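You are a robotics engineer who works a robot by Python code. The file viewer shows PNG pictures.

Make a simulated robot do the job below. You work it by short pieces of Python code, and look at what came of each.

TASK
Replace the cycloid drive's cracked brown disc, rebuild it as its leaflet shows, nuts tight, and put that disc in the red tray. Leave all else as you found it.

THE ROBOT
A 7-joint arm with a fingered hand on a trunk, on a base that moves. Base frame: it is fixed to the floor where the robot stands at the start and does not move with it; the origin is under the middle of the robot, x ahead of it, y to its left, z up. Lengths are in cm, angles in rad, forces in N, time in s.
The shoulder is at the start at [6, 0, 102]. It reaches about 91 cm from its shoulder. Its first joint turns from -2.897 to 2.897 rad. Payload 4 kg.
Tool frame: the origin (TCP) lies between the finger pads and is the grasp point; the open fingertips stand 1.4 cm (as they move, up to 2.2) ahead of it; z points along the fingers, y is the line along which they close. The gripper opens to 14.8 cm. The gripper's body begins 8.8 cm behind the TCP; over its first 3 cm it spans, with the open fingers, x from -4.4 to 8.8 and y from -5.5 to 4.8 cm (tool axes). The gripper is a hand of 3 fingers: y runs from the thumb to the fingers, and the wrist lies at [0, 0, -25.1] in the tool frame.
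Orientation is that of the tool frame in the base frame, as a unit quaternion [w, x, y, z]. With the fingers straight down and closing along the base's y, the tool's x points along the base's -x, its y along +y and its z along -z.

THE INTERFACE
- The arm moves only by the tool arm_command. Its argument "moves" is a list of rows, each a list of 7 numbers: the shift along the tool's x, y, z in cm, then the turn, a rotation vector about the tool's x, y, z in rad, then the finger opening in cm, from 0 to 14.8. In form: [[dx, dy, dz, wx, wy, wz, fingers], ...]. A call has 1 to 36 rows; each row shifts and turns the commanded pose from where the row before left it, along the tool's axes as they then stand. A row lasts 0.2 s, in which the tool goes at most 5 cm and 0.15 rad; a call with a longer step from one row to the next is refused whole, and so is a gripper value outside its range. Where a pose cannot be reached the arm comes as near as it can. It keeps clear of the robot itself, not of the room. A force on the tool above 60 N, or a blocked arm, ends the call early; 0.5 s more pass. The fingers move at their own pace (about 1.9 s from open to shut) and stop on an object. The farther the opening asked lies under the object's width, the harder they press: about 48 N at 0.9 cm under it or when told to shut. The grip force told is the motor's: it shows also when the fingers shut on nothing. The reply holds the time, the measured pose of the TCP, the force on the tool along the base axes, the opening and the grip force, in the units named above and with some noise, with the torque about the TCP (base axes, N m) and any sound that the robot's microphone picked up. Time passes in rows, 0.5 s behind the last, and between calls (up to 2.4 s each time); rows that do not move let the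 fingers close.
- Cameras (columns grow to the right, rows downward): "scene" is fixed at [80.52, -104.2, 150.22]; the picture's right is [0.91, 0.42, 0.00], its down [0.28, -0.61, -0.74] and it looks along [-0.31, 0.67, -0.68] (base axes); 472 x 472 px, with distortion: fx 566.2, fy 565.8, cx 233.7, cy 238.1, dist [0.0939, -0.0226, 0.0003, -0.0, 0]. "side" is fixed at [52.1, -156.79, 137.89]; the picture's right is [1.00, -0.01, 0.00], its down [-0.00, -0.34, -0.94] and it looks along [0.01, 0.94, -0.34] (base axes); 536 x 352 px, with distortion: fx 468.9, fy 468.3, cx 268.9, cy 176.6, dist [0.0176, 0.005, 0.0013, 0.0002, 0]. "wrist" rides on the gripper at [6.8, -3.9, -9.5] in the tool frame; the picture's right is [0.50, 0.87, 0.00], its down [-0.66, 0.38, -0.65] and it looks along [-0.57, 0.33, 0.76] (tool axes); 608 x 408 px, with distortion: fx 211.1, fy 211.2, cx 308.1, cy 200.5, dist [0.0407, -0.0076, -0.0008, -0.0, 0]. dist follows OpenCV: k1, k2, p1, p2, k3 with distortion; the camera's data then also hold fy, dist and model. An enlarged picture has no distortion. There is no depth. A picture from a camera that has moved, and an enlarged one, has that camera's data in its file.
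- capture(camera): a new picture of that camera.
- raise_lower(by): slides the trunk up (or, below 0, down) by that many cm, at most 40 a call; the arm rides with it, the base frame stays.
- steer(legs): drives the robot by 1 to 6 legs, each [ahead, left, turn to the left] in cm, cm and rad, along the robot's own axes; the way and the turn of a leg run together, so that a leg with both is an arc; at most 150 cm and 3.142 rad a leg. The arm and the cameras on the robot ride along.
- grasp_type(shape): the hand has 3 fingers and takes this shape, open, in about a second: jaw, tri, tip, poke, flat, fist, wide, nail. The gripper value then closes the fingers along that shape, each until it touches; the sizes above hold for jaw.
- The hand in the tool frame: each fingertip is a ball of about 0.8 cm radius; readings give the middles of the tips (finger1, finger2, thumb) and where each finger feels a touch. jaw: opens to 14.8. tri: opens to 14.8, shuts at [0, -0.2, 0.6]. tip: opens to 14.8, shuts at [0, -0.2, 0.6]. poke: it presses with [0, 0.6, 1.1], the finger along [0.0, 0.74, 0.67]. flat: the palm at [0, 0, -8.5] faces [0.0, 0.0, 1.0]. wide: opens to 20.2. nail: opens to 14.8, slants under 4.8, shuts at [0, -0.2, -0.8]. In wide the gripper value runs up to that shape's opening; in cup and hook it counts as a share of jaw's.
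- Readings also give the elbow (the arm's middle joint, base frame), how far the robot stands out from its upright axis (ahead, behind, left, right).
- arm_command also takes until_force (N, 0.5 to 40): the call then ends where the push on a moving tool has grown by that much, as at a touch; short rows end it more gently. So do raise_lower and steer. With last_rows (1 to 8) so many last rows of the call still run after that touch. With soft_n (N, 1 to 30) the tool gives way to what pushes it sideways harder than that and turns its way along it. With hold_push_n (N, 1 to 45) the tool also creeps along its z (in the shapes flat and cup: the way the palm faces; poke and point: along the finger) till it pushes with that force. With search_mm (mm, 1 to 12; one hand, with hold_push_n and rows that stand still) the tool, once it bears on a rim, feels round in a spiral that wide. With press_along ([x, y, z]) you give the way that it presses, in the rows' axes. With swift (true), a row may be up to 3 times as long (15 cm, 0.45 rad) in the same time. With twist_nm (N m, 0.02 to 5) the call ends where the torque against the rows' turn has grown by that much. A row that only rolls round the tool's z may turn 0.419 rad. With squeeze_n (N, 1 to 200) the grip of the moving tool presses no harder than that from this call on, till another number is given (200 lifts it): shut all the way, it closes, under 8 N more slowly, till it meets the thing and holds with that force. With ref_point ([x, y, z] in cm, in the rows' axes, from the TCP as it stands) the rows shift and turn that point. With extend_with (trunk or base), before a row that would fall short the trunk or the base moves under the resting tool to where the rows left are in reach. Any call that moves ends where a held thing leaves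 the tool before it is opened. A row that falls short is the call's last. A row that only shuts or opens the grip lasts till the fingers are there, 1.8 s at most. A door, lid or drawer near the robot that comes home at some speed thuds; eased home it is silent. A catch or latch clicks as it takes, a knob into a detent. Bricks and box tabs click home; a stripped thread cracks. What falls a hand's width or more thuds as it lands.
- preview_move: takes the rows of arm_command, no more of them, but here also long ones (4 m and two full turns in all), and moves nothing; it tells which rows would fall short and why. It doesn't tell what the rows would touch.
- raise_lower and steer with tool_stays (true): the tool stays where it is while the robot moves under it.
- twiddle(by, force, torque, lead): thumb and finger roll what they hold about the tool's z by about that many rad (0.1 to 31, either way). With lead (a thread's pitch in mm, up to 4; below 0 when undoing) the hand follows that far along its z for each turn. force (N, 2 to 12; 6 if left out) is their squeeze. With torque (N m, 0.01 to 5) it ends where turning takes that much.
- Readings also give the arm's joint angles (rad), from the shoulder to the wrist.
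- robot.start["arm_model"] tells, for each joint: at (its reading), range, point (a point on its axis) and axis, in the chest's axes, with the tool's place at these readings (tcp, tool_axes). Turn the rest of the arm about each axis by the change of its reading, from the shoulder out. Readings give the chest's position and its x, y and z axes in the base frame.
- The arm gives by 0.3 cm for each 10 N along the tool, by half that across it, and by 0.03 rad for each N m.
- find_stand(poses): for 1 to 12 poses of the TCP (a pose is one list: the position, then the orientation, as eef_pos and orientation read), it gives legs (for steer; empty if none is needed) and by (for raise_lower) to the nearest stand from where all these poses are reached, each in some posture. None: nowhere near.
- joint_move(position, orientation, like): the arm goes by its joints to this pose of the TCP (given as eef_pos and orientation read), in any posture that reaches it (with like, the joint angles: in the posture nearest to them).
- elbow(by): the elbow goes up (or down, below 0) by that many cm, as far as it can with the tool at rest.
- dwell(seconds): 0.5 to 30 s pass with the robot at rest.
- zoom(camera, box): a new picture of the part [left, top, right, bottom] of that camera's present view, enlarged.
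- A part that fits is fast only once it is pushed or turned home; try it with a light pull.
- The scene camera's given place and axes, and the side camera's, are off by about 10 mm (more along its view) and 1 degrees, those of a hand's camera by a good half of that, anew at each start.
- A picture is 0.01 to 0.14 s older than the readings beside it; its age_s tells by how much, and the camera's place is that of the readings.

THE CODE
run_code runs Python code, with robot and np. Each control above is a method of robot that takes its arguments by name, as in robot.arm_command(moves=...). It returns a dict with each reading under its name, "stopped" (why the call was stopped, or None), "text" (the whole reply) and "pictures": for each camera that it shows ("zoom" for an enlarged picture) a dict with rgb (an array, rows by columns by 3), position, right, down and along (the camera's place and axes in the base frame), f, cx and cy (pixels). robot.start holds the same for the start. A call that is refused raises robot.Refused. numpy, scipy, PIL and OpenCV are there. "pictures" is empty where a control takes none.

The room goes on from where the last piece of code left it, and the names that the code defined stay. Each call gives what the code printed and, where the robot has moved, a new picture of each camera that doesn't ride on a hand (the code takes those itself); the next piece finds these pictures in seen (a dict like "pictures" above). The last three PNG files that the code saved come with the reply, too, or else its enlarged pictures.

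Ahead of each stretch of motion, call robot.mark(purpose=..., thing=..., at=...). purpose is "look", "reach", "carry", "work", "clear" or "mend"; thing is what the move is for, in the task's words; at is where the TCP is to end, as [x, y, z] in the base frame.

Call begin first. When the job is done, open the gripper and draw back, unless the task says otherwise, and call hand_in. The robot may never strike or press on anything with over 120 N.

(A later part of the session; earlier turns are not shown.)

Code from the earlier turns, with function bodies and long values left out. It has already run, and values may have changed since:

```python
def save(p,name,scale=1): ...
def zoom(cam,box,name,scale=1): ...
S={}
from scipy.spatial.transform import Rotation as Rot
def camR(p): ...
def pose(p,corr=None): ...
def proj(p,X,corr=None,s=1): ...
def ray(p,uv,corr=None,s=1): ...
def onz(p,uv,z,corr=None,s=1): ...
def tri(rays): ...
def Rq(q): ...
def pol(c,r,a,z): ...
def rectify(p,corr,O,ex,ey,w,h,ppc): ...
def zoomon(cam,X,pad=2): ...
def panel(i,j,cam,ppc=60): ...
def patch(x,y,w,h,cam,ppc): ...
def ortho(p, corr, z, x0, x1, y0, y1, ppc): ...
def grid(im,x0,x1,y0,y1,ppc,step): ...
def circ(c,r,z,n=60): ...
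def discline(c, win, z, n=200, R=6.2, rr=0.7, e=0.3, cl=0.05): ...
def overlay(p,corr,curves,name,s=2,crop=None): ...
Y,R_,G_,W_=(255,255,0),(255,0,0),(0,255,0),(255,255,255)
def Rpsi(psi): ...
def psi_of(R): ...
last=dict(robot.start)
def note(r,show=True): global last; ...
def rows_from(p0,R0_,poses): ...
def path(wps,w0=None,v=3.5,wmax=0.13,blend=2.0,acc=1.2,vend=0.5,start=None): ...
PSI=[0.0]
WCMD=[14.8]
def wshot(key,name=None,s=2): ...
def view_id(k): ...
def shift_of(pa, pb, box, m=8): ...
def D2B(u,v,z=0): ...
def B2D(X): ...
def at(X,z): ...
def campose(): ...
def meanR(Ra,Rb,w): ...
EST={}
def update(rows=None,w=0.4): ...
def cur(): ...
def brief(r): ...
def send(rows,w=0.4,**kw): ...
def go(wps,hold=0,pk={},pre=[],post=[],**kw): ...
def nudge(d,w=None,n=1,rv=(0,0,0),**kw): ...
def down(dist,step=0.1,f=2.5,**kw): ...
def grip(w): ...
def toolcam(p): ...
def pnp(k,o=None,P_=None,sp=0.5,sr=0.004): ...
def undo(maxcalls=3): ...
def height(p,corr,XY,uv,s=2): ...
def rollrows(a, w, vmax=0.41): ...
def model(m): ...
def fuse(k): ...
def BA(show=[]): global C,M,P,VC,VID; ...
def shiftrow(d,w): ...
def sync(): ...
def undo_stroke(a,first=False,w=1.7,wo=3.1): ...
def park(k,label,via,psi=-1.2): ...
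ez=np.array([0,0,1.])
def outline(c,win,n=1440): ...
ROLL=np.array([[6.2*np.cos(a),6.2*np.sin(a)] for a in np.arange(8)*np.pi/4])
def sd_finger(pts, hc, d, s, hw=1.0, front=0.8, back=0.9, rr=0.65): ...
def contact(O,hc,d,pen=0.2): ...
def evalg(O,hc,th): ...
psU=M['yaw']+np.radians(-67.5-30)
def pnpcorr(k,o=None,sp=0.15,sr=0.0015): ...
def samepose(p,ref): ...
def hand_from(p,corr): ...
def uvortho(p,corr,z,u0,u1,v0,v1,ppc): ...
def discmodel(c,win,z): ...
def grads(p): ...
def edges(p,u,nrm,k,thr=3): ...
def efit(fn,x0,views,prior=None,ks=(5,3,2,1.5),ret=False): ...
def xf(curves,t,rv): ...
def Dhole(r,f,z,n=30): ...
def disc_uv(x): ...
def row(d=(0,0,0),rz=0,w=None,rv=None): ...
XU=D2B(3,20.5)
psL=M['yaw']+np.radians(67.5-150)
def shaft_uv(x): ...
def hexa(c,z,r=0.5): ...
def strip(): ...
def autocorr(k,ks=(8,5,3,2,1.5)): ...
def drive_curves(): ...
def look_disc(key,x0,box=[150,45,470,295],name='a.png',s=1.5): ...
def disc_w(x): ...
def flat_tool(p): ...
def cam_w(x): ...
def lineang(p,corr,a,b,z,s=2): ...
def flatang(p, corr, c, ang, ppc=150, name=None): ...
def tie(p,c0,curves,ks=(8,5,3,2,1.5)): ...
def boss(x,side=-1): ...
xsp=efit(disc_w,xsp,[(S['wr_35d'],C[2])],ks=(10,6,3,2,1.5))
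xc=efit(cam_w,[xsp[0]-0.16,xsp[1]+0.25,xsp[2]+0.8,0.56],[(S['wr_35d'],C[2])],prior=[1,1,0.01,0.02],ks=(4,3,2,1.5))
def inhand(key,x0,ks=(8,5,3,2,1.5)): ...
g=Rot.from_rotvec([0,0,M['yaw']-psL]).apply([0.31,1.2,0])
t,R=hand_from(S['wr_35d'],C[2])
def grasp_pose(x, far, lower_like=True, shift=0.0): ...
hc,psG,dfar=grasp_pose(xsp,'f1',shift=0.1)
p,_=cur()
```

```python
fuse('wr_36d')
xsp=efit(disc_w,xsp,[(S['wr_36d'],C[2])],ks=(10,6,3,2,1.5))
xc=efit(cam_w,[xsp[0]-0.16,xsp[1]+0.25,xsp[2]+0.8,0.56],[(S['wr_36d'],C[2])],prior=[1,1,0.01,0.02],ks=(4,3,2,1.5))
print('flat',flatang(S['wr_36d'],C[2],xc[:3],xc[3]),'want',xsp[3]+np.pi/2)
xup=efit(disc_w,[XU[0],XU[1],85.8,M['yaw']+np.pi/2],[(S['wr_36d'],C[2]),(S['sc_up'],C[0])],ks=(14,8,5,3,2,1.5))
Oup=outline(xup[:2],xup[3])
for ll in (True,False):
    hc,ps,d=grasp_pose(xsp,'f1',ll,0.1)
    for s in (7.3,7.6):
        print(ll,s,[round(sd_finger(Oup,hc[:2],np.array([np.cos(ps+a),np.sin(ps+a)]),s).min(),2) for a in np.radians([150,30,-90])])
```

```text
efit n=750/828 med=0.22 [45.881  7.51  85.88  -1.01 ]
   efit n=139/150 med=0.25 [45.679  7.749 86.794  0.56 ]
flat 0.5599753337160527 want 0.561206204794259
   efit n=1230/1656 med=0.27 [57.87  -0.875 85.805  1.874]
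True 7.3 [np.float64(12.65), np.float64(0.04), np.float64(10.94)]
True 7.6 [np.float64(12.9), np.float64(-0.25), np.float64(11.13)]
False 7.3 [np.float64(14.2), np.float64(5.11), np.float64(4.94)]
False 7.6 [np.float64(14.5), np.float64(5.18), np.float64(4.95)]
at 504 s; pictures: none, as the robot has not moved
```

```python
t,R=hand_from(S['wr_36d'],C[2]); EST['p']=t
hc,psG,dfar=grasp_pose(xsp,'f1',False,0.1); print(hc,psG)
ztop=xsp[2]
robot.mark(purpose='reach',thing='new blue disc',at=list(at(hc,86.45)))
go([(at(hc,ztop+2.1),psG,13.6),(at(hc,ztop+1.05),psG,13.6)],pk=dict(v=2.0,wmax=0.14,blend=0.5,vend=0.3,acc=0.8))
down(0.7,f=2)
def inhand(key,x0,ks=(10,6,3,2,1.5),name=None,box=[150,60,470,310]):
    if key not in S: S[key]=zoom('wrist',box,'t.png')
    FT=flat_tool(S[key]); x=efit(disc_w,x0,[(FT,C[2])],ks=ks)
    Rm=Rot.from_rotvec([x[4],x[5],0]).as_matrix(); n=Rm[:,2]; hs=[]
    for a in (150,30,-90):
        q=5.4*np.array([np.cos(np.radians(a)),np.sin(np.radians(a))]); hs.append(-(x[2]-((q-x[:2])@n[:2])/n[2]))
    print('   top edge in tool z at f1,f2,thumb',np.round(hs,2),'s',np.round(np.linalg.norm(np.array(last['fingertips'])[:,:2],axis=1),2))
    if name: overlay(FT,C[2],[(c_,G_) for c_ in disc_w(x)],name,1.5)
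    return x
g=Rot.from_rotvec([0,0,-psG]).apply(xsp[:3]-hc); xh0=np.array([g[0],g[1],-0.7,xsp[3]-psG,0,0]); print(xh0)
xh=inhand('wr_37d',xh0,name='a.png')
```

```text
[46.94   6.743  0.   ] -0.09329226470361474
t 505.9 pos [46.95, 6.73, 86.84] psi -0.090 tilt [-0.008  0.002] F [-1.0, -0.1, -0.1] T [-0.03, 0.01, 0.02] w 13.35 gf 0.0 q7 -0.41 elbow [28.99, -19.67, 117.36] stopped None
    {'fingertips': [[6.57, 3.87, 0.67], [-6.66, 3.76, 0.59], [0.1, -7.58, 0.53]]}
    cmd [46.94   6.743 86.93 ] read-cmd [ 0.01  -0.013 -0.09 ] cam-cmd [ 0.037 -0.02  -0.19 ] rot [0.002 0.008 0.003] [0.004 0.006 0.003]
t 508.0 pos [46.99, 6.74, 86.37] psi -0.092 tilt [-0.004  0.004] F [-0.6, 0.5, 1.4] T [0.02, -0.05, -0.03] w 13.34 gf 0.0 q7 -0.403 elbow [28.84, -19.74, 117.18] stopped stopped in row 7: the force on the tool changed by as much as was asked; the commanded pose now lies on the row's line, as far along as the tool got
    {'fingertips': [[6.57, 3.87, 0.67], [-6.66, 3.76, 0.59], [0.1, -7.58, 0.53]], 'touch': [None, [-6.86, 3.82, 1.28], None]}
    cam tcp [47.035  6.692 86.295]
[-1.125  0.665 -0.7   -0.916  0.     0.   ]
   efit n=750/828 med=0.23 [-1.144  0.698 -0.535 -0.918 -0.003 -0.006]
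   top edge in tool z at f1,f2,thumb [0.56 0.51 0.51] s [7.63 7.65 7.58]
at 508 s; pictures: scene, side, t.png, a.png
```

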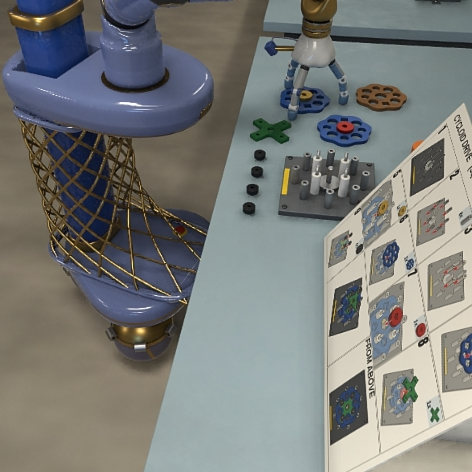

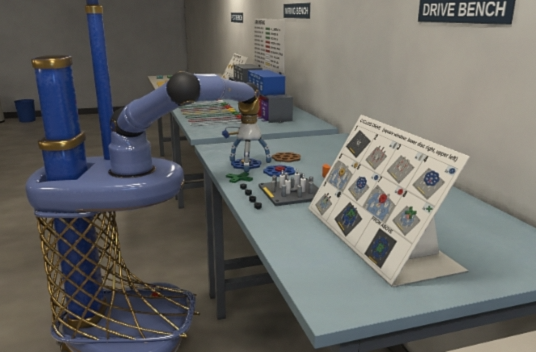

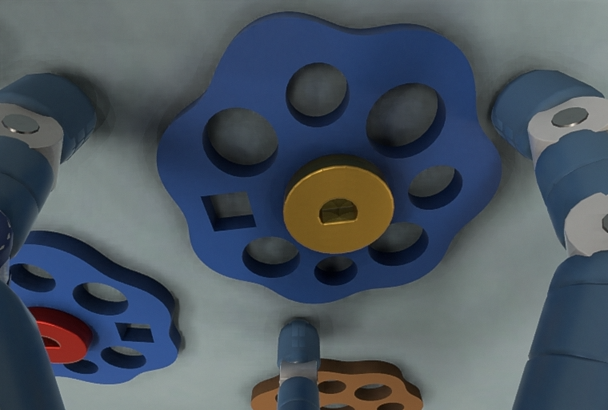

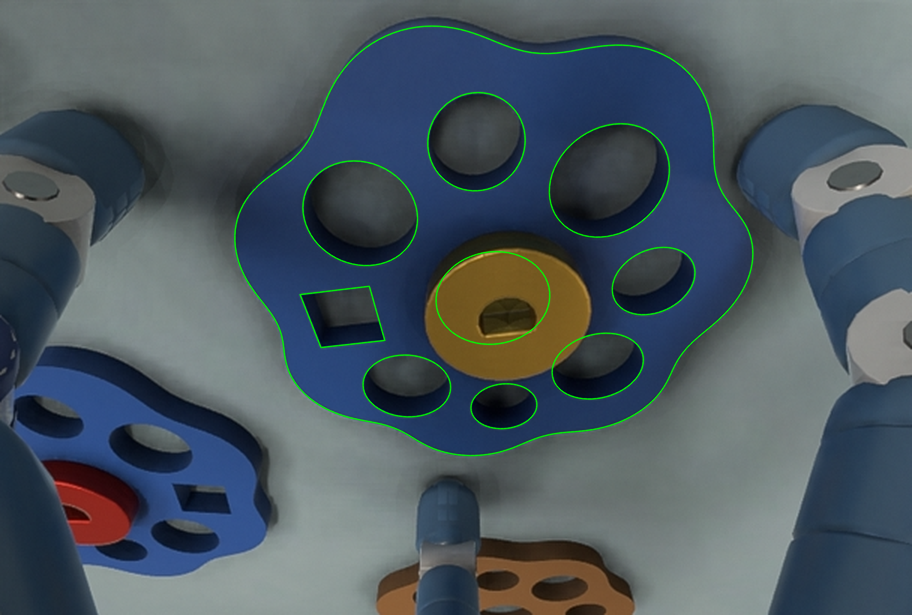

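```python
send(grip(8.0)*5,squeeze_n=3)
xh=inhand('wr_38d',xh,name='a.png')
S['sd_b']=zoom('side',[218,138,278,178],'c.png',2)
```

```text
t 509.5 pos [46.94, 6.75, 86.4] psi -0.092 tilt [-0.002  0.006] F [0.45, 0.19, 2.86] T [0.1, -0.23, -0.04] w 10.47 gf 2.5 q7 -0.403 elbow [28.84, -19.74, 117.18] stopped None
    {'fingertips': [[5.75, 3.18, 0.55], [-4.69, 2.59, 0.57], [-0.02, -5.91, 0.57]], 'touch': [[5.38, 3.15, 0.78], [-4.7, 2.62, 1.25], [0.03, -5.38, 0.57]]}
    cmd [47.012  6.716 86.332] read-cmd [-0.072  0.034  0.068] cam-cmd [-0.008  0.081  0.144] rot [ 0.002 -0.004  0.   ] [ 0.001 -0.004  0.001]
   efit n=709/828 med=0.25 [-0.947  0.312 -0.644 -0.96  -0.004 -0.003]
   top edge in tool z at f1,f2,thumb [0.67 0.64 0.62] s [6.57 5.36 5.91]
at 510 s; pictures: scene, side, t.png, a.png, c.png
```

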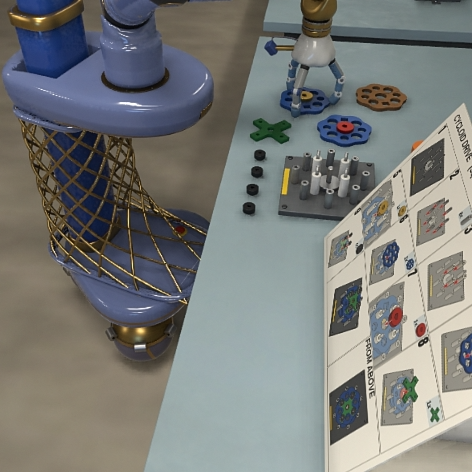

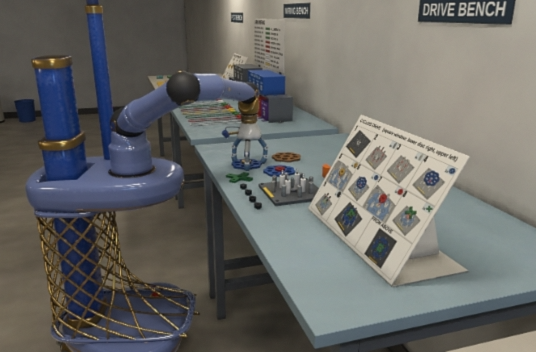

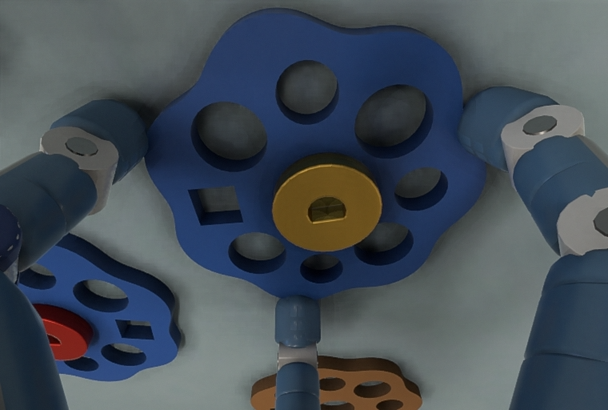

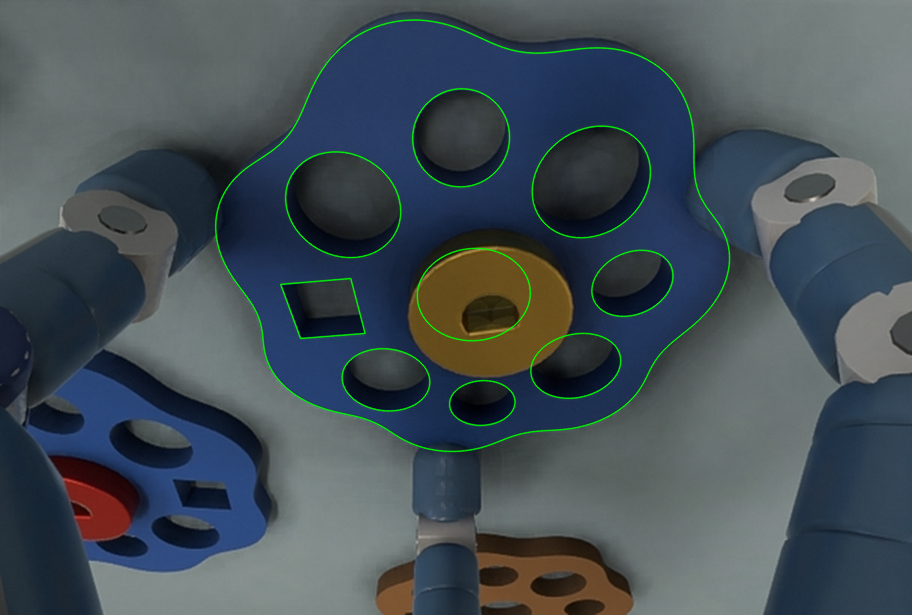

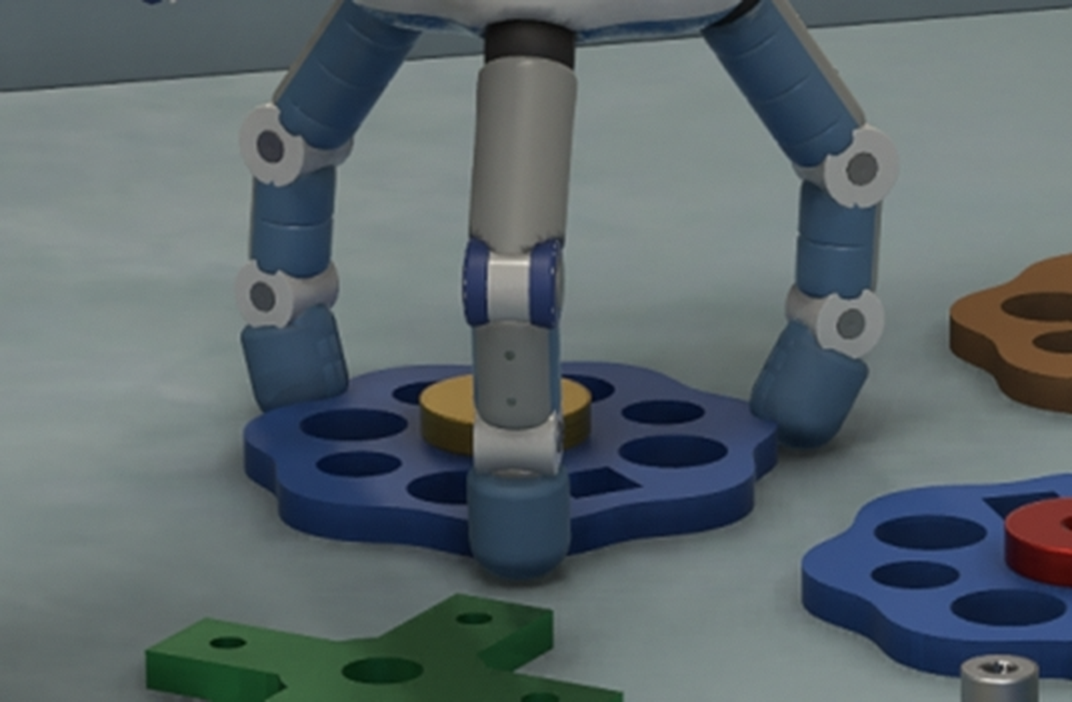

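```python
def roller_clear(xh,win_uv,c_uv,ss):
    # hand pose in the drive frame when the held disc sits in its seat
    rot=win_uv-xh[3]; hc=np.array(c_uv)-Rot.from_rotvec([0,0,rot]).apply([xh[0],xh[1],0])[:2]
    out=[]
    for a,s in zip(np.radians([150,30,-90]),ss):
        d=np.array([np.cos(a+rot),np.sin(a+rot)])
        out.append((round(sd_finger(ROLL,hc,d,s,back=1.3).min()-0.7,2),round(sd_finger(ROLL,hc,d,(s+7.4)/2,front=0.8+(7.4-s)/2,back=1.0+(7.4-s)/2).min()-0.7,2)))
    return hc,np.degrees(rot),out
print(roller_clear(xh,-np.pi/2,(0,-0.3),[6.57,5.36,5.91]))
print('brown',roller_clear([-1.064,0.497,0,-0.118],-np.pi/2,(0,-0.3),[6.82,5.3,5.7]),'upper',roller_clear([0.98,0.396,0,3.258],np.pi/2,(0,0.3),[5.52,6.64,5.94]))
robot.mark(purpose='reach',thing='new blue disc',at=list(at(hc,86.2)))
send(row(-0.1*ez)*4+row()*3)
xh=inhand('wr_39d',xh)
```

```text
(array([ 0.597, -1.099]), np.float64(-34.9719922680182), [(np.float64(0.49), np.float64(0.49)), (np.float64(-0.12), np.float64(-0.12)), (np.float64(0.51), np.float64(0.51))])
brown (array([-0.368, -1.415]), np.float64(-83.23909801745629), [(np.float64(0.38), np.float64(0.38)), (np.float64(0.33), np.float64(0.33)), (np.float64(0.39), np.float64(0.39))]) upper (array([-0.279,  1.319]), np.float64(-96.66964965362222), [(np.float64(0.22), np.float64(0.22)), (np.float64(0.32), np.float64(0.32)), (np.float64(0.3), np.float64(0.3))])
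t 511.1 pos [46.93, 6.75, 86.35] psi -0.090 tilt [-0.002  0.006] F [0.83, -0.3, 14.21] T [0.09, 0.02, -0.02] w 10.13 gf 3.1 q7 -0.405 elbow [28.89, -19.95, 116.91] stopped None
    {'fingertips': [[5.62, 3.22, 0.63], [-4.5, 2.5, 0.47], [0.06, -5.93, 0.59]], 'touch': [[5.7, 3.27, 1.18], [-4.63, 2.46, 1.16], [-0.17, -6.28, 1.12]]}
    cmd [46.996  6.739 85.975] read-cmd [-0.066  0.011  0.375] cam-cmd [0.004 0.055 0.455] rot [ 0.002 -0.002  0.002] [ 0.002 -0.002  0.   ]
   efit n=700/828 med=0.24 [-0.948  0.225 -0.611 -0.966 -0.007 -0.004]
   top edge in tool z at f1,f2,thumb [0.64 0.61 0.57] s [6.48 5.15 5.93]
at 511 s; pictures: scene, side, t.png
```

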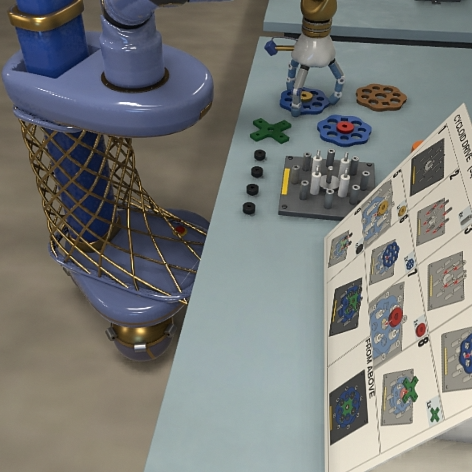

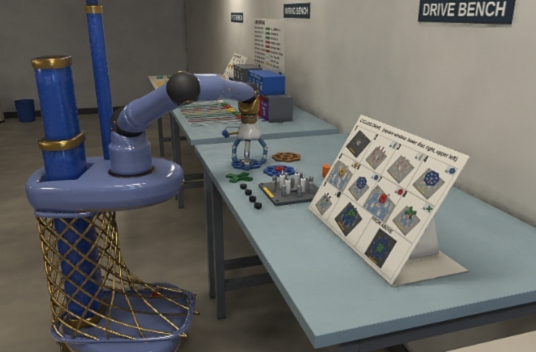

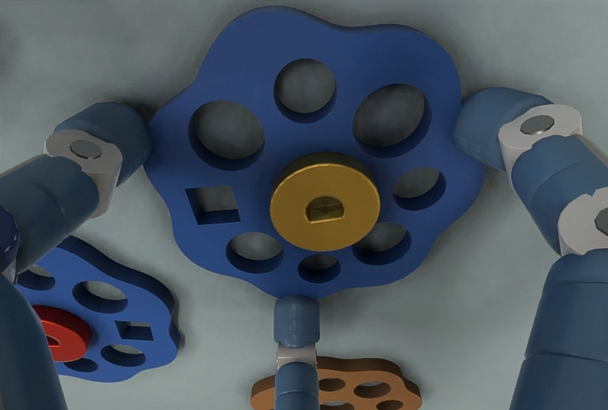

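```python
O=outline((0,-0.3),-np.pi/2)
def contact(O,hc,d,front=0.52):
    q=O-hc; a=q@d; b=np.abs(q@np.array([-d[1],d[0]])); r=0.55; fl=0.25; m=(b<fl+r)&(a>0)
    s=a[m]+(front-r)+np.sqrt(np.maximum(r*r-np.maximum(b[m]-fl,0)**2,0)); i=np.argmax(s); j=np.nonzero(m)[0][i]
    t=O[(j+1)%(len(O)-1)]-O[j-1]; n=np.array([t[1],-t[0]]); n/=np.linalg.norm(n)
    return s[i],O[j],np.degrees(np.arctan2(np.cross(d,n),d@n))
def evalg(hc,th):
    ds=[np.array([np.cos(th+k*2*np.pi/3),np.sin(th+k*2*np.pi/3)]) for k in range(3)]
    cs=[contact(O,hc,d) for d in ds]; ss=np.array([c[0] for c in cs])
    cl=[sd_finger(ROLL,hc,d,(s+7.6)/2,front=0.8+(7.6-s)/2,back=1.0+(7.6-s)/2).min()-0.7 for d,s in zip(ds,ss)]
    return ss,np.array(cl),np.array([c[2] for c in cs])
print('now',evalg(np.array([0.597,-1.099]),np.radians(115.03)),'planned',evalg(np.array([0.45+0.038,-1.42-0.092]),np.radians(112.5)))
val=np.radians(90+25.71); Vc=np.array([0,-0.3])+5.65*np.array([np.cos(val),np.sin(val)])
for lat in (0,0.1,0.2):
  for sf in (6.7,6.9,7.1,7.3):
    best=None
    for th in np.radians(np.arange(104,122,0.5)):
        d=np.array([np.cos(th),np.sin(th)]); hc_=Vc-sf*d+lat*np.array([d[1],-d[0]]); ss,cl,an=evalg(hc_,th)
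        if best is None or cl.min()>best[0]: best=(cl.min(),np.degrees(th),hc_,ss,cl,an)
    print(lat,sf,*[np.round(b,2) for b in best])
```

```text
now (array([6.684, 5.858, 5.522]), array([ 0.493,  0.506, -0.12 ]), array([14.852,  2.467, -0.053])) planned (array([7.04 , 5.476, 5.504]), array([0.545, 0.419, 0.545]), array([ 17.562,   2.806, -12.25 ]))
0 6.7 0.23 114.0 [ 0.27 -1.33] [6.7  5.49 5.79] [0.23 0.28 0.24] [11.14 -0.15 -7.12]
0 6.9 0.24 113.0 [ 0.24 -1.56] [6.9  5.29 5.73] [0.24 0.3  0.57] [ 12.14   0.13 -13.48]
0 7.1 0.25 111.5 [ 0.15 -1.82] [7.11 5.04 5.66] [0.25 0.25 0.48] [ 13.64   0.19 -21.29]
0 7.3 0.25 111.5 [ 0.22 -2.  ] [7.31 4.93 5.49] [0.25 0.42 0.29] [ 13.64   3.81 -24.72]
0.1 6.7 0.25 113.5 [ 0.31 -1.31] [6.73 5.53 5.75] [0.33 0.25 0.27] [14.22  0.35 -7.36]
0.1 6.9 0.34 113.0 [ 0.34 -1.52] [6.93 5.38 5.66] [0.34 0.35 0.52] [ 14.72   0.85 -12.02]
0.1 7.1 0.34 112.0 [ 0.3  -1.75] [7.13 5.17 5.57] [0.34 0.37 0.61] [ 15.72   2.58 -18.27]
0.1 7.3 0.35 111.5 [ 0.32 -1.96] [7.34 5.01 5.42] [0.35 0.47 0.35] [ 16.22   5.27 -24.05]
0.2 6.7 0.23 113.0 [ 0.35 -1.3 ] [6.76 5.56 5.71] [0.44 0.23 0.3 ] [16.35  0.13 -6.86]
0.2 6.9 0.4 113.0 [ 0.43 -1.48] [6.96 5.46 5.58] [0.44 0.4  0.47] [ 16.35   2.31 -11.28]
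0.2 7.1 0.44 112.5 [ 0.45 -1.69] [7.16 5.3  5.47] [0.44 0.5  0.73] [ 16.85   5.   -15.89]
0.2 7.3 0.44 112.0 [ 0.47 -1.9 ] [7.36 5.14 5.34] [0.44 0.6  0.49] [ 17.35   7.7  -21.09]
at 511 s; pictures: none, as the robot has not moved
```

```python
def hand_delta(xh,xt):
    # move of the hand (base frame) that makes the resting disc appear at xt=(x,y,angle) in the hand
    dps=xh[3]-xt[2]; ps=psi_of(Rq(last['orientation']))
    d=Rot.from_rotvec([0,0,ps]).apply([xh[0],xh[1],0])-Rot.from_rotvec([0,0,ps+dps]).apply([xt[0],xt[1],0]); return d,dps
d,dps=hand_delta(xh,(-1.36,1.0,-0.895)); print(d,dps)
robot.mark(purpose='mend',thing='new blue disc',at=list(at(cur()[0]+d,86.4)))
send(row(0.5*ez)+grip(14.6)+row(d/2,dps/2,w=14.6)*2)
xh=inhand('wr_40d',[-1.36,1.0,-0.7,-0.895,0,0])
```

```text
[ 0.259 -0.895  0.   ] -0.07051422912181626
t 513.6 pos [47.18, 5.81, 86.37] psi -0.162 tilt [-0.006  0.004] F [0.5, 0.7, 0.0] T [-0.04, 0.01, 0.03] w 14.7 gf 0.0 q7 -0.363 elbow [28.72, -20.41, 117.54] stopped None
    {'fingertips': [[6.97, 4.04, 0.66], [-7.09, 4.16, 0.59], [0.02, -8.07, 0.57]]}
    cmd [47.227  5.853 86.641] read-cmd [-0.047 -0.043 -0.271] cam-cmd [ 0.052 -0.097 -0.294] rot [-0.001  0.003 -0.   ] [-0.001  0.004  0.001]
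   efit n=741/828 med=0.22 [-1.323  1.11  -0.599 -0.895 -0.002 -0.007]
   top edge in tool z at f1,f2,thumb [0.63 0.56 0.58] s [8.06 8.22 8.07]
at 514 s; pictures: scene, side, t.png
```

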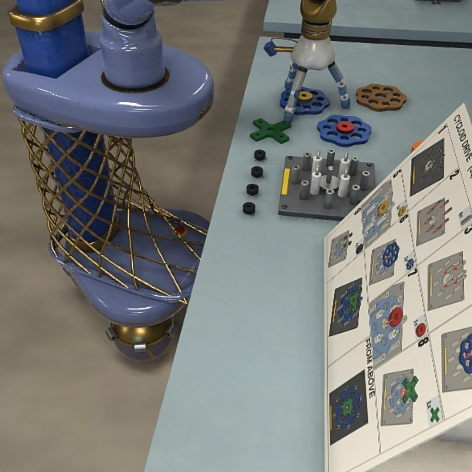

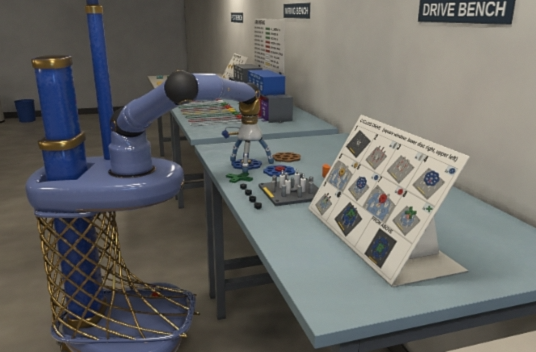

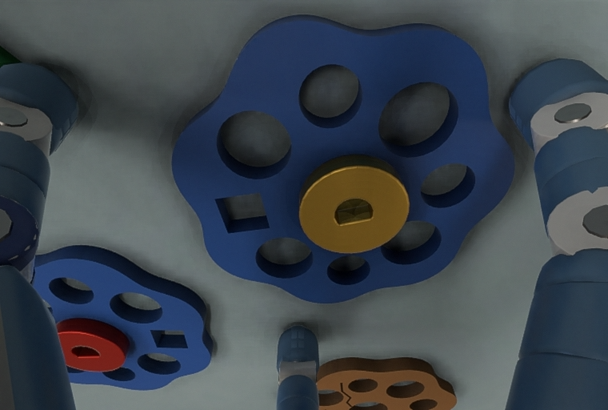

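```python
EST['p'][2]=86.36
send(row(0.08*ez)+grip(8.0)*5,squeeze_n=3)
xh=inhand('wr_41d',[-1.1,0.7,-0.66,-0.92,0,0],name='a.png')
def S3(): return np.linalg.norm(np.array(last['fingertips'])[:,:2],axis=1)
print(roller_clear(xh,-np.pi/2,(0,-0.3),S3()))
```

```text
t 515.3 pos [47.01, 5.82, 86.52] psi -0.160 tilt [-0.006  0.004] F [-0.15, 0.12, 0.84] T [0.03, -0.03, 0.03] w 11.17 gf 0.1 q7 -0.365 elbow [28.61, -20.28, 117.53] stopped None
    {'fingertips': [[6.58, 3.77, 0.63], [-4.75, 2.77, 0.64], [-0.02, -5.33, 0.61]], 'touch': [None, [-5.04, 2.89, 1.47], None]}
    cmd [47.228  5.825 86.44 ] read-cmd [-0.218 -0.005  0.08 ] cam-cmd [ 0.123 -0.149  0.118] rot [-0.001  0.002  0.002] [-0.001 -0.001 -0.   ]
   efit n=731/828 med=0.23 [-1.369  0.94  -0.724 -0.909 -0.003 -0.005]
   top edge in tool z at f1,f2,thumb [0.75 0.7  0.7 ] s [7.58 5.5  5.33]
(array([ 0.502, -1.883]), np.float64(-37.91574256697041), [(np.float64(0.47), np.float64(0.47)), (np.float64(0.62), np.float64(0.62)), (np.float64(0.63), np.float64(0.63))])
at 515 s; pictures: scene, side, t.png, a.png
```

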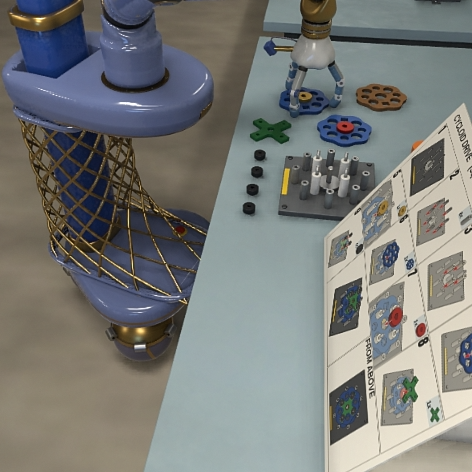

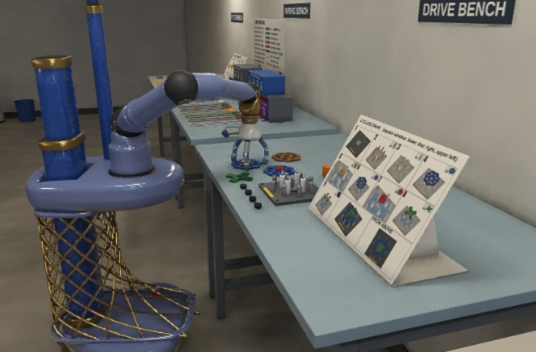

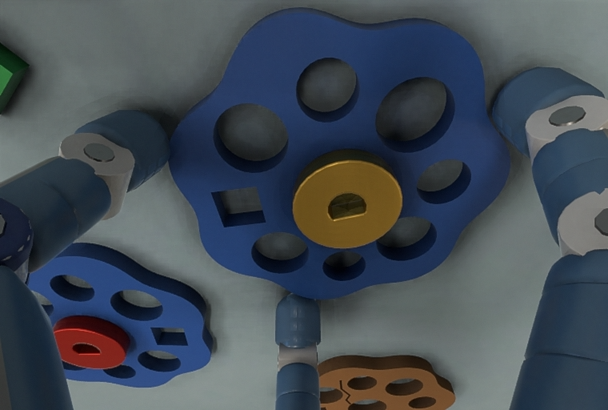

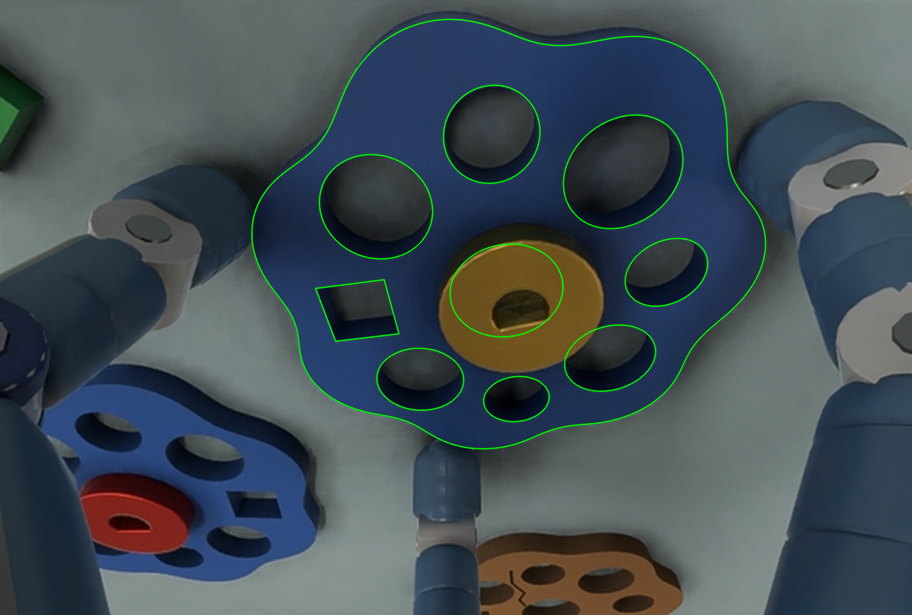

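```python
robot.mark(purpose='reach',thing='new blue disc',at=list(at(cur()[0],86.3)))
send(row(-0.12*ez)*4+row()*2,squeeze_n=3)
xh=inhand('wr_42d',xh)
send(row()*4,squeeze_n=15)
xh=inhand('wr_43d',xh)
print(roller_clear(xh,-np.pi/2,(0,-0.3),S3()))
```

```text
t 516.7 pos [47.12, 5.79, 86.47] psi -0.160 tilt [0.002 0.004] F [0.75, 1.81, 11.01] T [-0.03, -0.23, 0.0] w 11.03 gf 3.4 q7 -0.36 elbow [28.7, -20.35, 117.54] stopped None
    {'fingertips': [[6.58, 3.74, 0.72], [-4.68, 2.64, 0.61], [0.02, -5.67, 0.67]], 'touch': [[5.94, 3.67, 0.9], [-4.69, 2.79, 1.45], [0.1, -6.1, 1.42]]}
    cmd [47.209  5.794 86.   ] read-cmd [-0.089 -0.004  0.47 ] cam-cmd [0.116 0.116 0.388] rot [-0.001 -0.006  0.001] [-0.001 -0.008  0.001]
   efit n=732/828 med=0.24 [-1.308  0.95  -0.64  -0.911 -0.004  0.001]
   top edge in tool z at f1,f2,thumb [0.64 0.65 0.62] s [7.57 5.37 5.67]
t 517.7 pos [47.1, 5.8, 86.45] psi -0.162 tilt [-0.002  0.006] F [0.24, 0.62, 10.94] T [0.11, -0.23, -0.01] w 9.96 gf 14.8 q7 -0.361 elbow [28.82, -20.19, 117.6] stopped None
    {'fingertips': [[6.2, 3.43, 0.71], [-4.28, 2.3, 0.53], [0.04, -5.09, 0.57]], 'touch': [[5.95, 3.44, 0.82], [-3.97, 2.43, 0.9], [0.17, -4.85, 0.76]]}
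    cmd [47.215  5.817 86.171] read-cmd [-0.115 -0.017  0.279] cam-cmd [-0.013 -0.024  0.232] rot [ 0.002  0.    -0.001] [ 0.003 -0.    -0.   ]
   efit n=698/828 med=0.23 [-1.397  0.87  -0.615 -0.913 -0.006  0.001]
   top edge in tool z at f1,f2,thumb [0.62 0.63 0.58] s [7.09 4.86 5.09]
(array([ 0.573, -1.842]), np.float64(-37.701436208054304), [(np.float64(0.52), np.float64(0.52)), (np.float64(0.41), np.float64(0.41)), (np.float64(0.67), np.float64(0.67))])
at 518 s; pictures: scene, side, t.png
```

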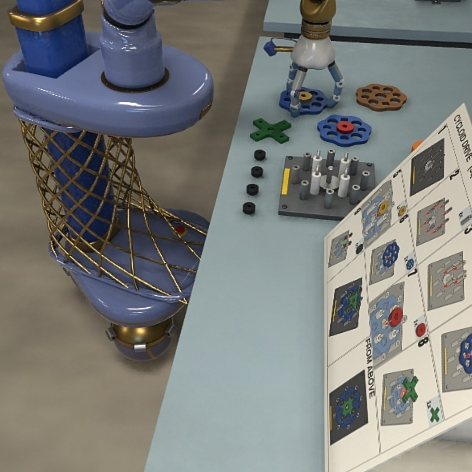

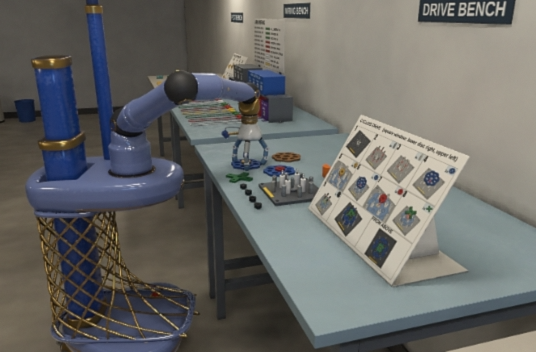

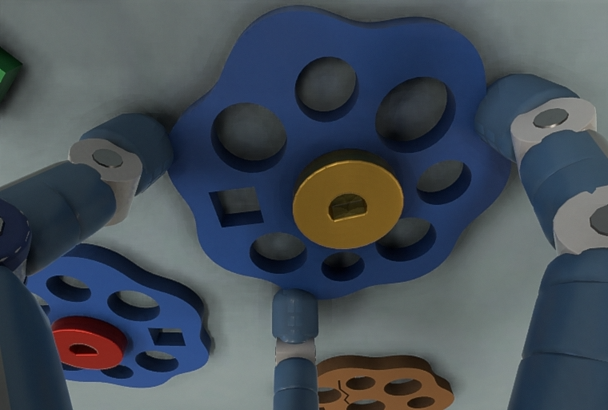

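```python
robot.mark(purpose='carry',thing='new blue disc with the yellow cam',at=list(at(D2B(0.57,-1.84),88.35)))
send(row(0.15*ez,w=7)*7+row(w=7)*3)
xh=inhand('wr_44d',xh,name='a.png')
S['sd_b']=zoom('side',[218,138,278,178],'c.png',2)
```

```text
t 519.8 pos [47.21, 5.79, 86.88] psi -0.162 tilt [-0.006  0.002] F [0.13, -0.03, -1.64] T [-0.03, -0.02, 0.02] w 9.57 gf 14.9 q7 -0.37 elbow [28.53, -20.0, 117.79] stopped None
    {'fingertips': [[6.2, 3.43, 0.71], [-4.08, 2.06, 0.67], [0.05, -5.1, 0.55]], 'touch': [[5.91, 3.36, 0.66], [-3.95, 2.46, 1.35], [0.11, -4.64, 0.54]]}
    cmd [47.189  5.808 87.323] read-cmd [ 0.021 -0.018 -0.443] cam-cmd [ 0.168 -0.073 -0.317] rot [-0.003  0.005 -0.001] [-0.003  0.004  0.   ]
   efit n=703/828 med=0.21 [-1.382  0.962 -0.751 -0.899 -0.038  0.052]
   top edge in tool z at f1,f2,thumb [0.65 1.13 0.58] s [7.09 4.57 5.1 ]
at 520 s; pictures: scene, side, t.png, a.png, c.png
```

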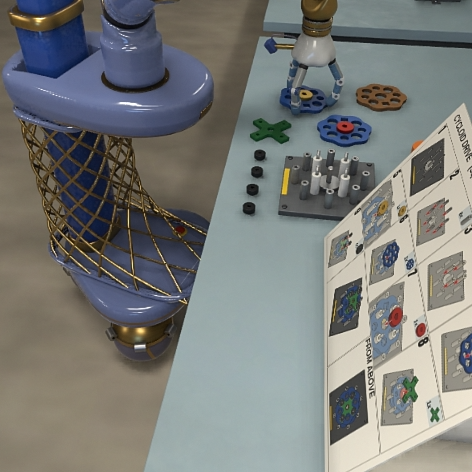

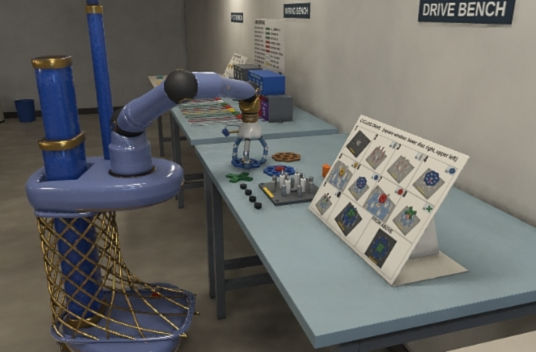

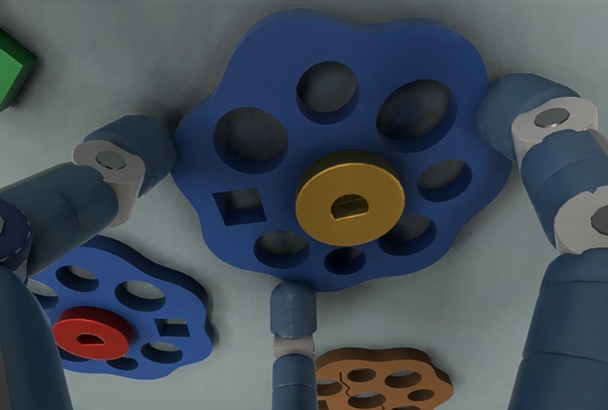

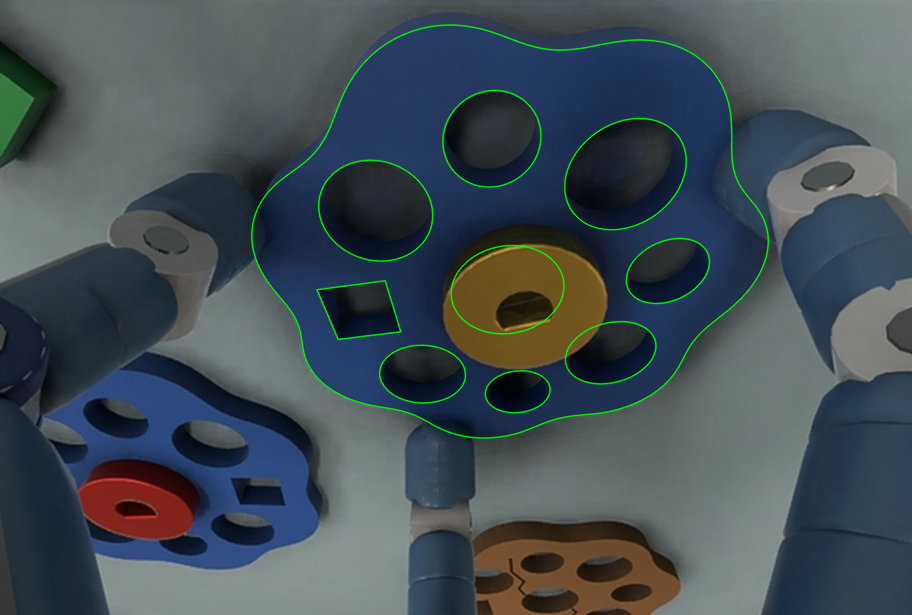

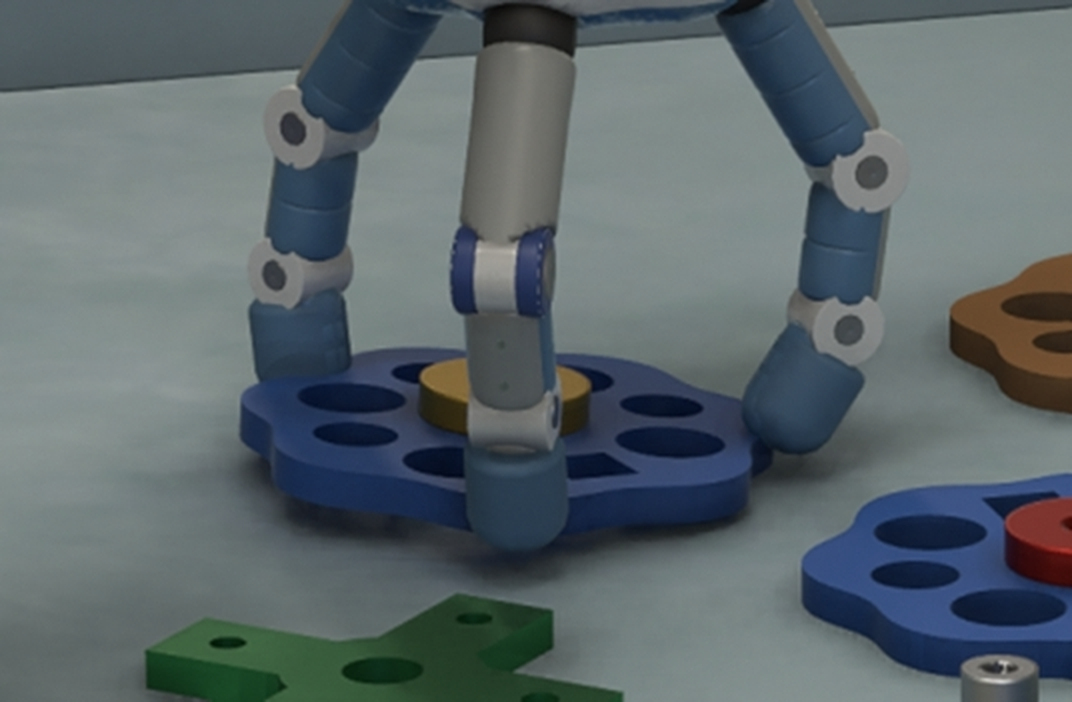

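```python
def crossmodel():
    L,hw,hb,hf=4.7,1.1,2.0,0.42; pts=[]
    for k in range(4):
        a=np.pi/4+k*np.pi/2; d=np.array([np.cos(a),np.sin(a),0]); l=np.array([-d[1],d[0],0])
        pts+=[np.linspace(1.9*d-hw*l,L*d-hw*l,16)[:-1],np.linspace(L*d-hw*l,L*d+hw*l,14)[1:-1],np.linspace(L*d+hw*l,1.9*d+hw*l,16)[1:],circ(3.5*d,0.37,0,24)]
    return pts+[circ((0,0),0.8,0,40)]
CROSSM=crossmodel()
def cross_w(x): return xf(xf(CROSSM,0,[0,0,x[3]]),np.array(x[:3]),[x[4],x[5],0] if len(x)>4 else [0,0,0])
S['sc_cr']=zoom('scene',[232,92,312,172],'t.png'); S['sd_cr']=zoom('side',[210,155,280,200],'t.png')
c=D2B(-12.5,18)
xcr=efit(cross_w,[c[0],c[1],85.72,M['yaw']],[(S['sc_cr'],C[0]),(S['sd_cr'],C[1])],prior=[1,1,0.01,1],ks=(14,8,5,3,2,1.5))
overlay(S['sc_cr'],C[0],[(c_,Y) for c_ in cross_w(xcr)],'a.png',2)
p,R=cur(); EST['p']=np.array([47.28,5.77,86.95]); ps=PSI[0]
off=Rot.from_rotvec([0,0,ps]).apply([xh[0],xh[1],0]); X=xcr[:3]-off; print(X, np.degrees(ps)+np.array([150,30,-90]),np.degrees(xcr[3])+45)
for a,s in zip(np.radians([150,30,-90]),S3()):
    print(round(sd_finger(np.vstack(cross_w(xcr))[:,:2],X[:2],np.array([np.cos(a+ps),np.sin(a+ps)]),s+0.2).min(),2))
```

```text
efit n=569/608 med=0.20 [44.048 -7.532 85.682  0.297]
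[45.258 -8.703 85.682] [140.756  20.756 -99.244] 62.00873003561405
0.02
1.08
1.42
at 520 s; pictures: t.png, a.png
```

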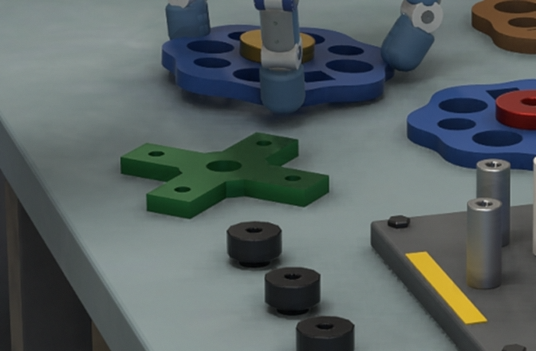

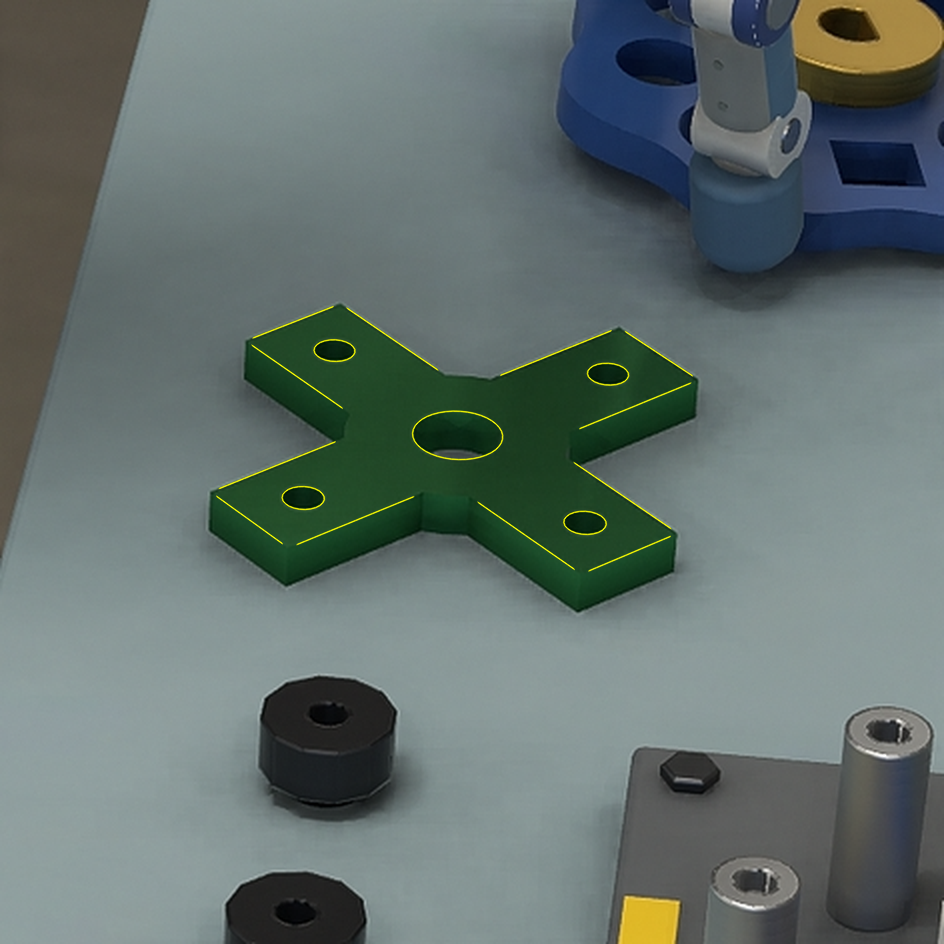

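```python
def best_on_cross(xh,ps,ss):
    CP=np.vstack(cross_w(xcr))[:,:2]; best=None
    for dx in np.arange(-0.8,0.81,0.1):
        for dy in np.arange(-0.8,0.81,0.1):
            if np.hypot(dx,dy)>0.7: continue
            X=xcr[:3]+[dx,dy,0]-Rot.from_rotvec([0,0,ps]).apply([xh[0],xh[1],0])
            cl=[sd_finger(CP,X[:2],np.array([np.cos(a+ps),np.sin(a+ps)]),s+0.2).min() for a,s in zip(np.radians([150,30,-90]),ss)]
            sc=min(min(cl),0.8)-0.2*np.hypot(dx,dy)
            if best is None or sc>best[0]: best=(sc,X,np.round(cl,2),(round(dx,1),round(dy,1)))
    print(best); return best[1]
psD=M['yaw']-np.pi/2-xh[3]; X=best_on_cross(xh,psD,S3()); p,_=cur(); print(psD)
robot.mark(purpose='mend',thing='new blue disc',at=list(at(X,86.6)))
go([(at(p,88.3),ps,7),(at(X,88.3),psD,7),(at(X,87.75),psD,7)],pk=dict(v=1.8,blend=0.6,acc=0.4,vend=0.25))
xh=inhand('wr_45d',xh,name='a.png')
S['sd_b']=zoom('side',[210,150,280,197],'c.png',2)
```

```text
(np.float64(0.47444519291739556), array([45.085, -8.631, 85.682]), array([0.54, 0.57, 0.55]), (np.float64(0.1), np.float64(0.3)))
-0.3729554003549236
t 523.0 pos [44.86, -8.66, 87.74] psi -0.370 tilt [-0.001 -0.004] F [0.4, -0.3, -1.0] T [-0.03, 0.0, -0.03] w 9.47 gf 15.2 q7 -0.48 elbow [18.91, -26.94, 117.95] stopped None
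    {'fingertips': [[6.35, 3.57, 0.64], [-3.96, 2.35, 0.63], [0.04, -4.95, 0.59]], 'touch': [[5.96, 3.42, 0.78], [-4.0, 2.72, 1.39], [0.11, -4.47, 0.6]]}
    cmd [45.085 -8.631 87.75 ] read-cmd [-0.225 -0.029 -0.01 ] cam-cmd [-0.007  0.036  0.051] rot [-0.004  0.001  0.003] [-0.005  0.     0.002]
   efit n=683/828 med=0.23 [-1.423  1.068 -0.749 -0.886 -0.034  0.053]
   top edge in tool z at f1,f2,thumb [0.63 1.13 0.61] s [7.28 4.6  4.95]
at 523 s; pictures: scene, side, t.png, a.png, c.png
```

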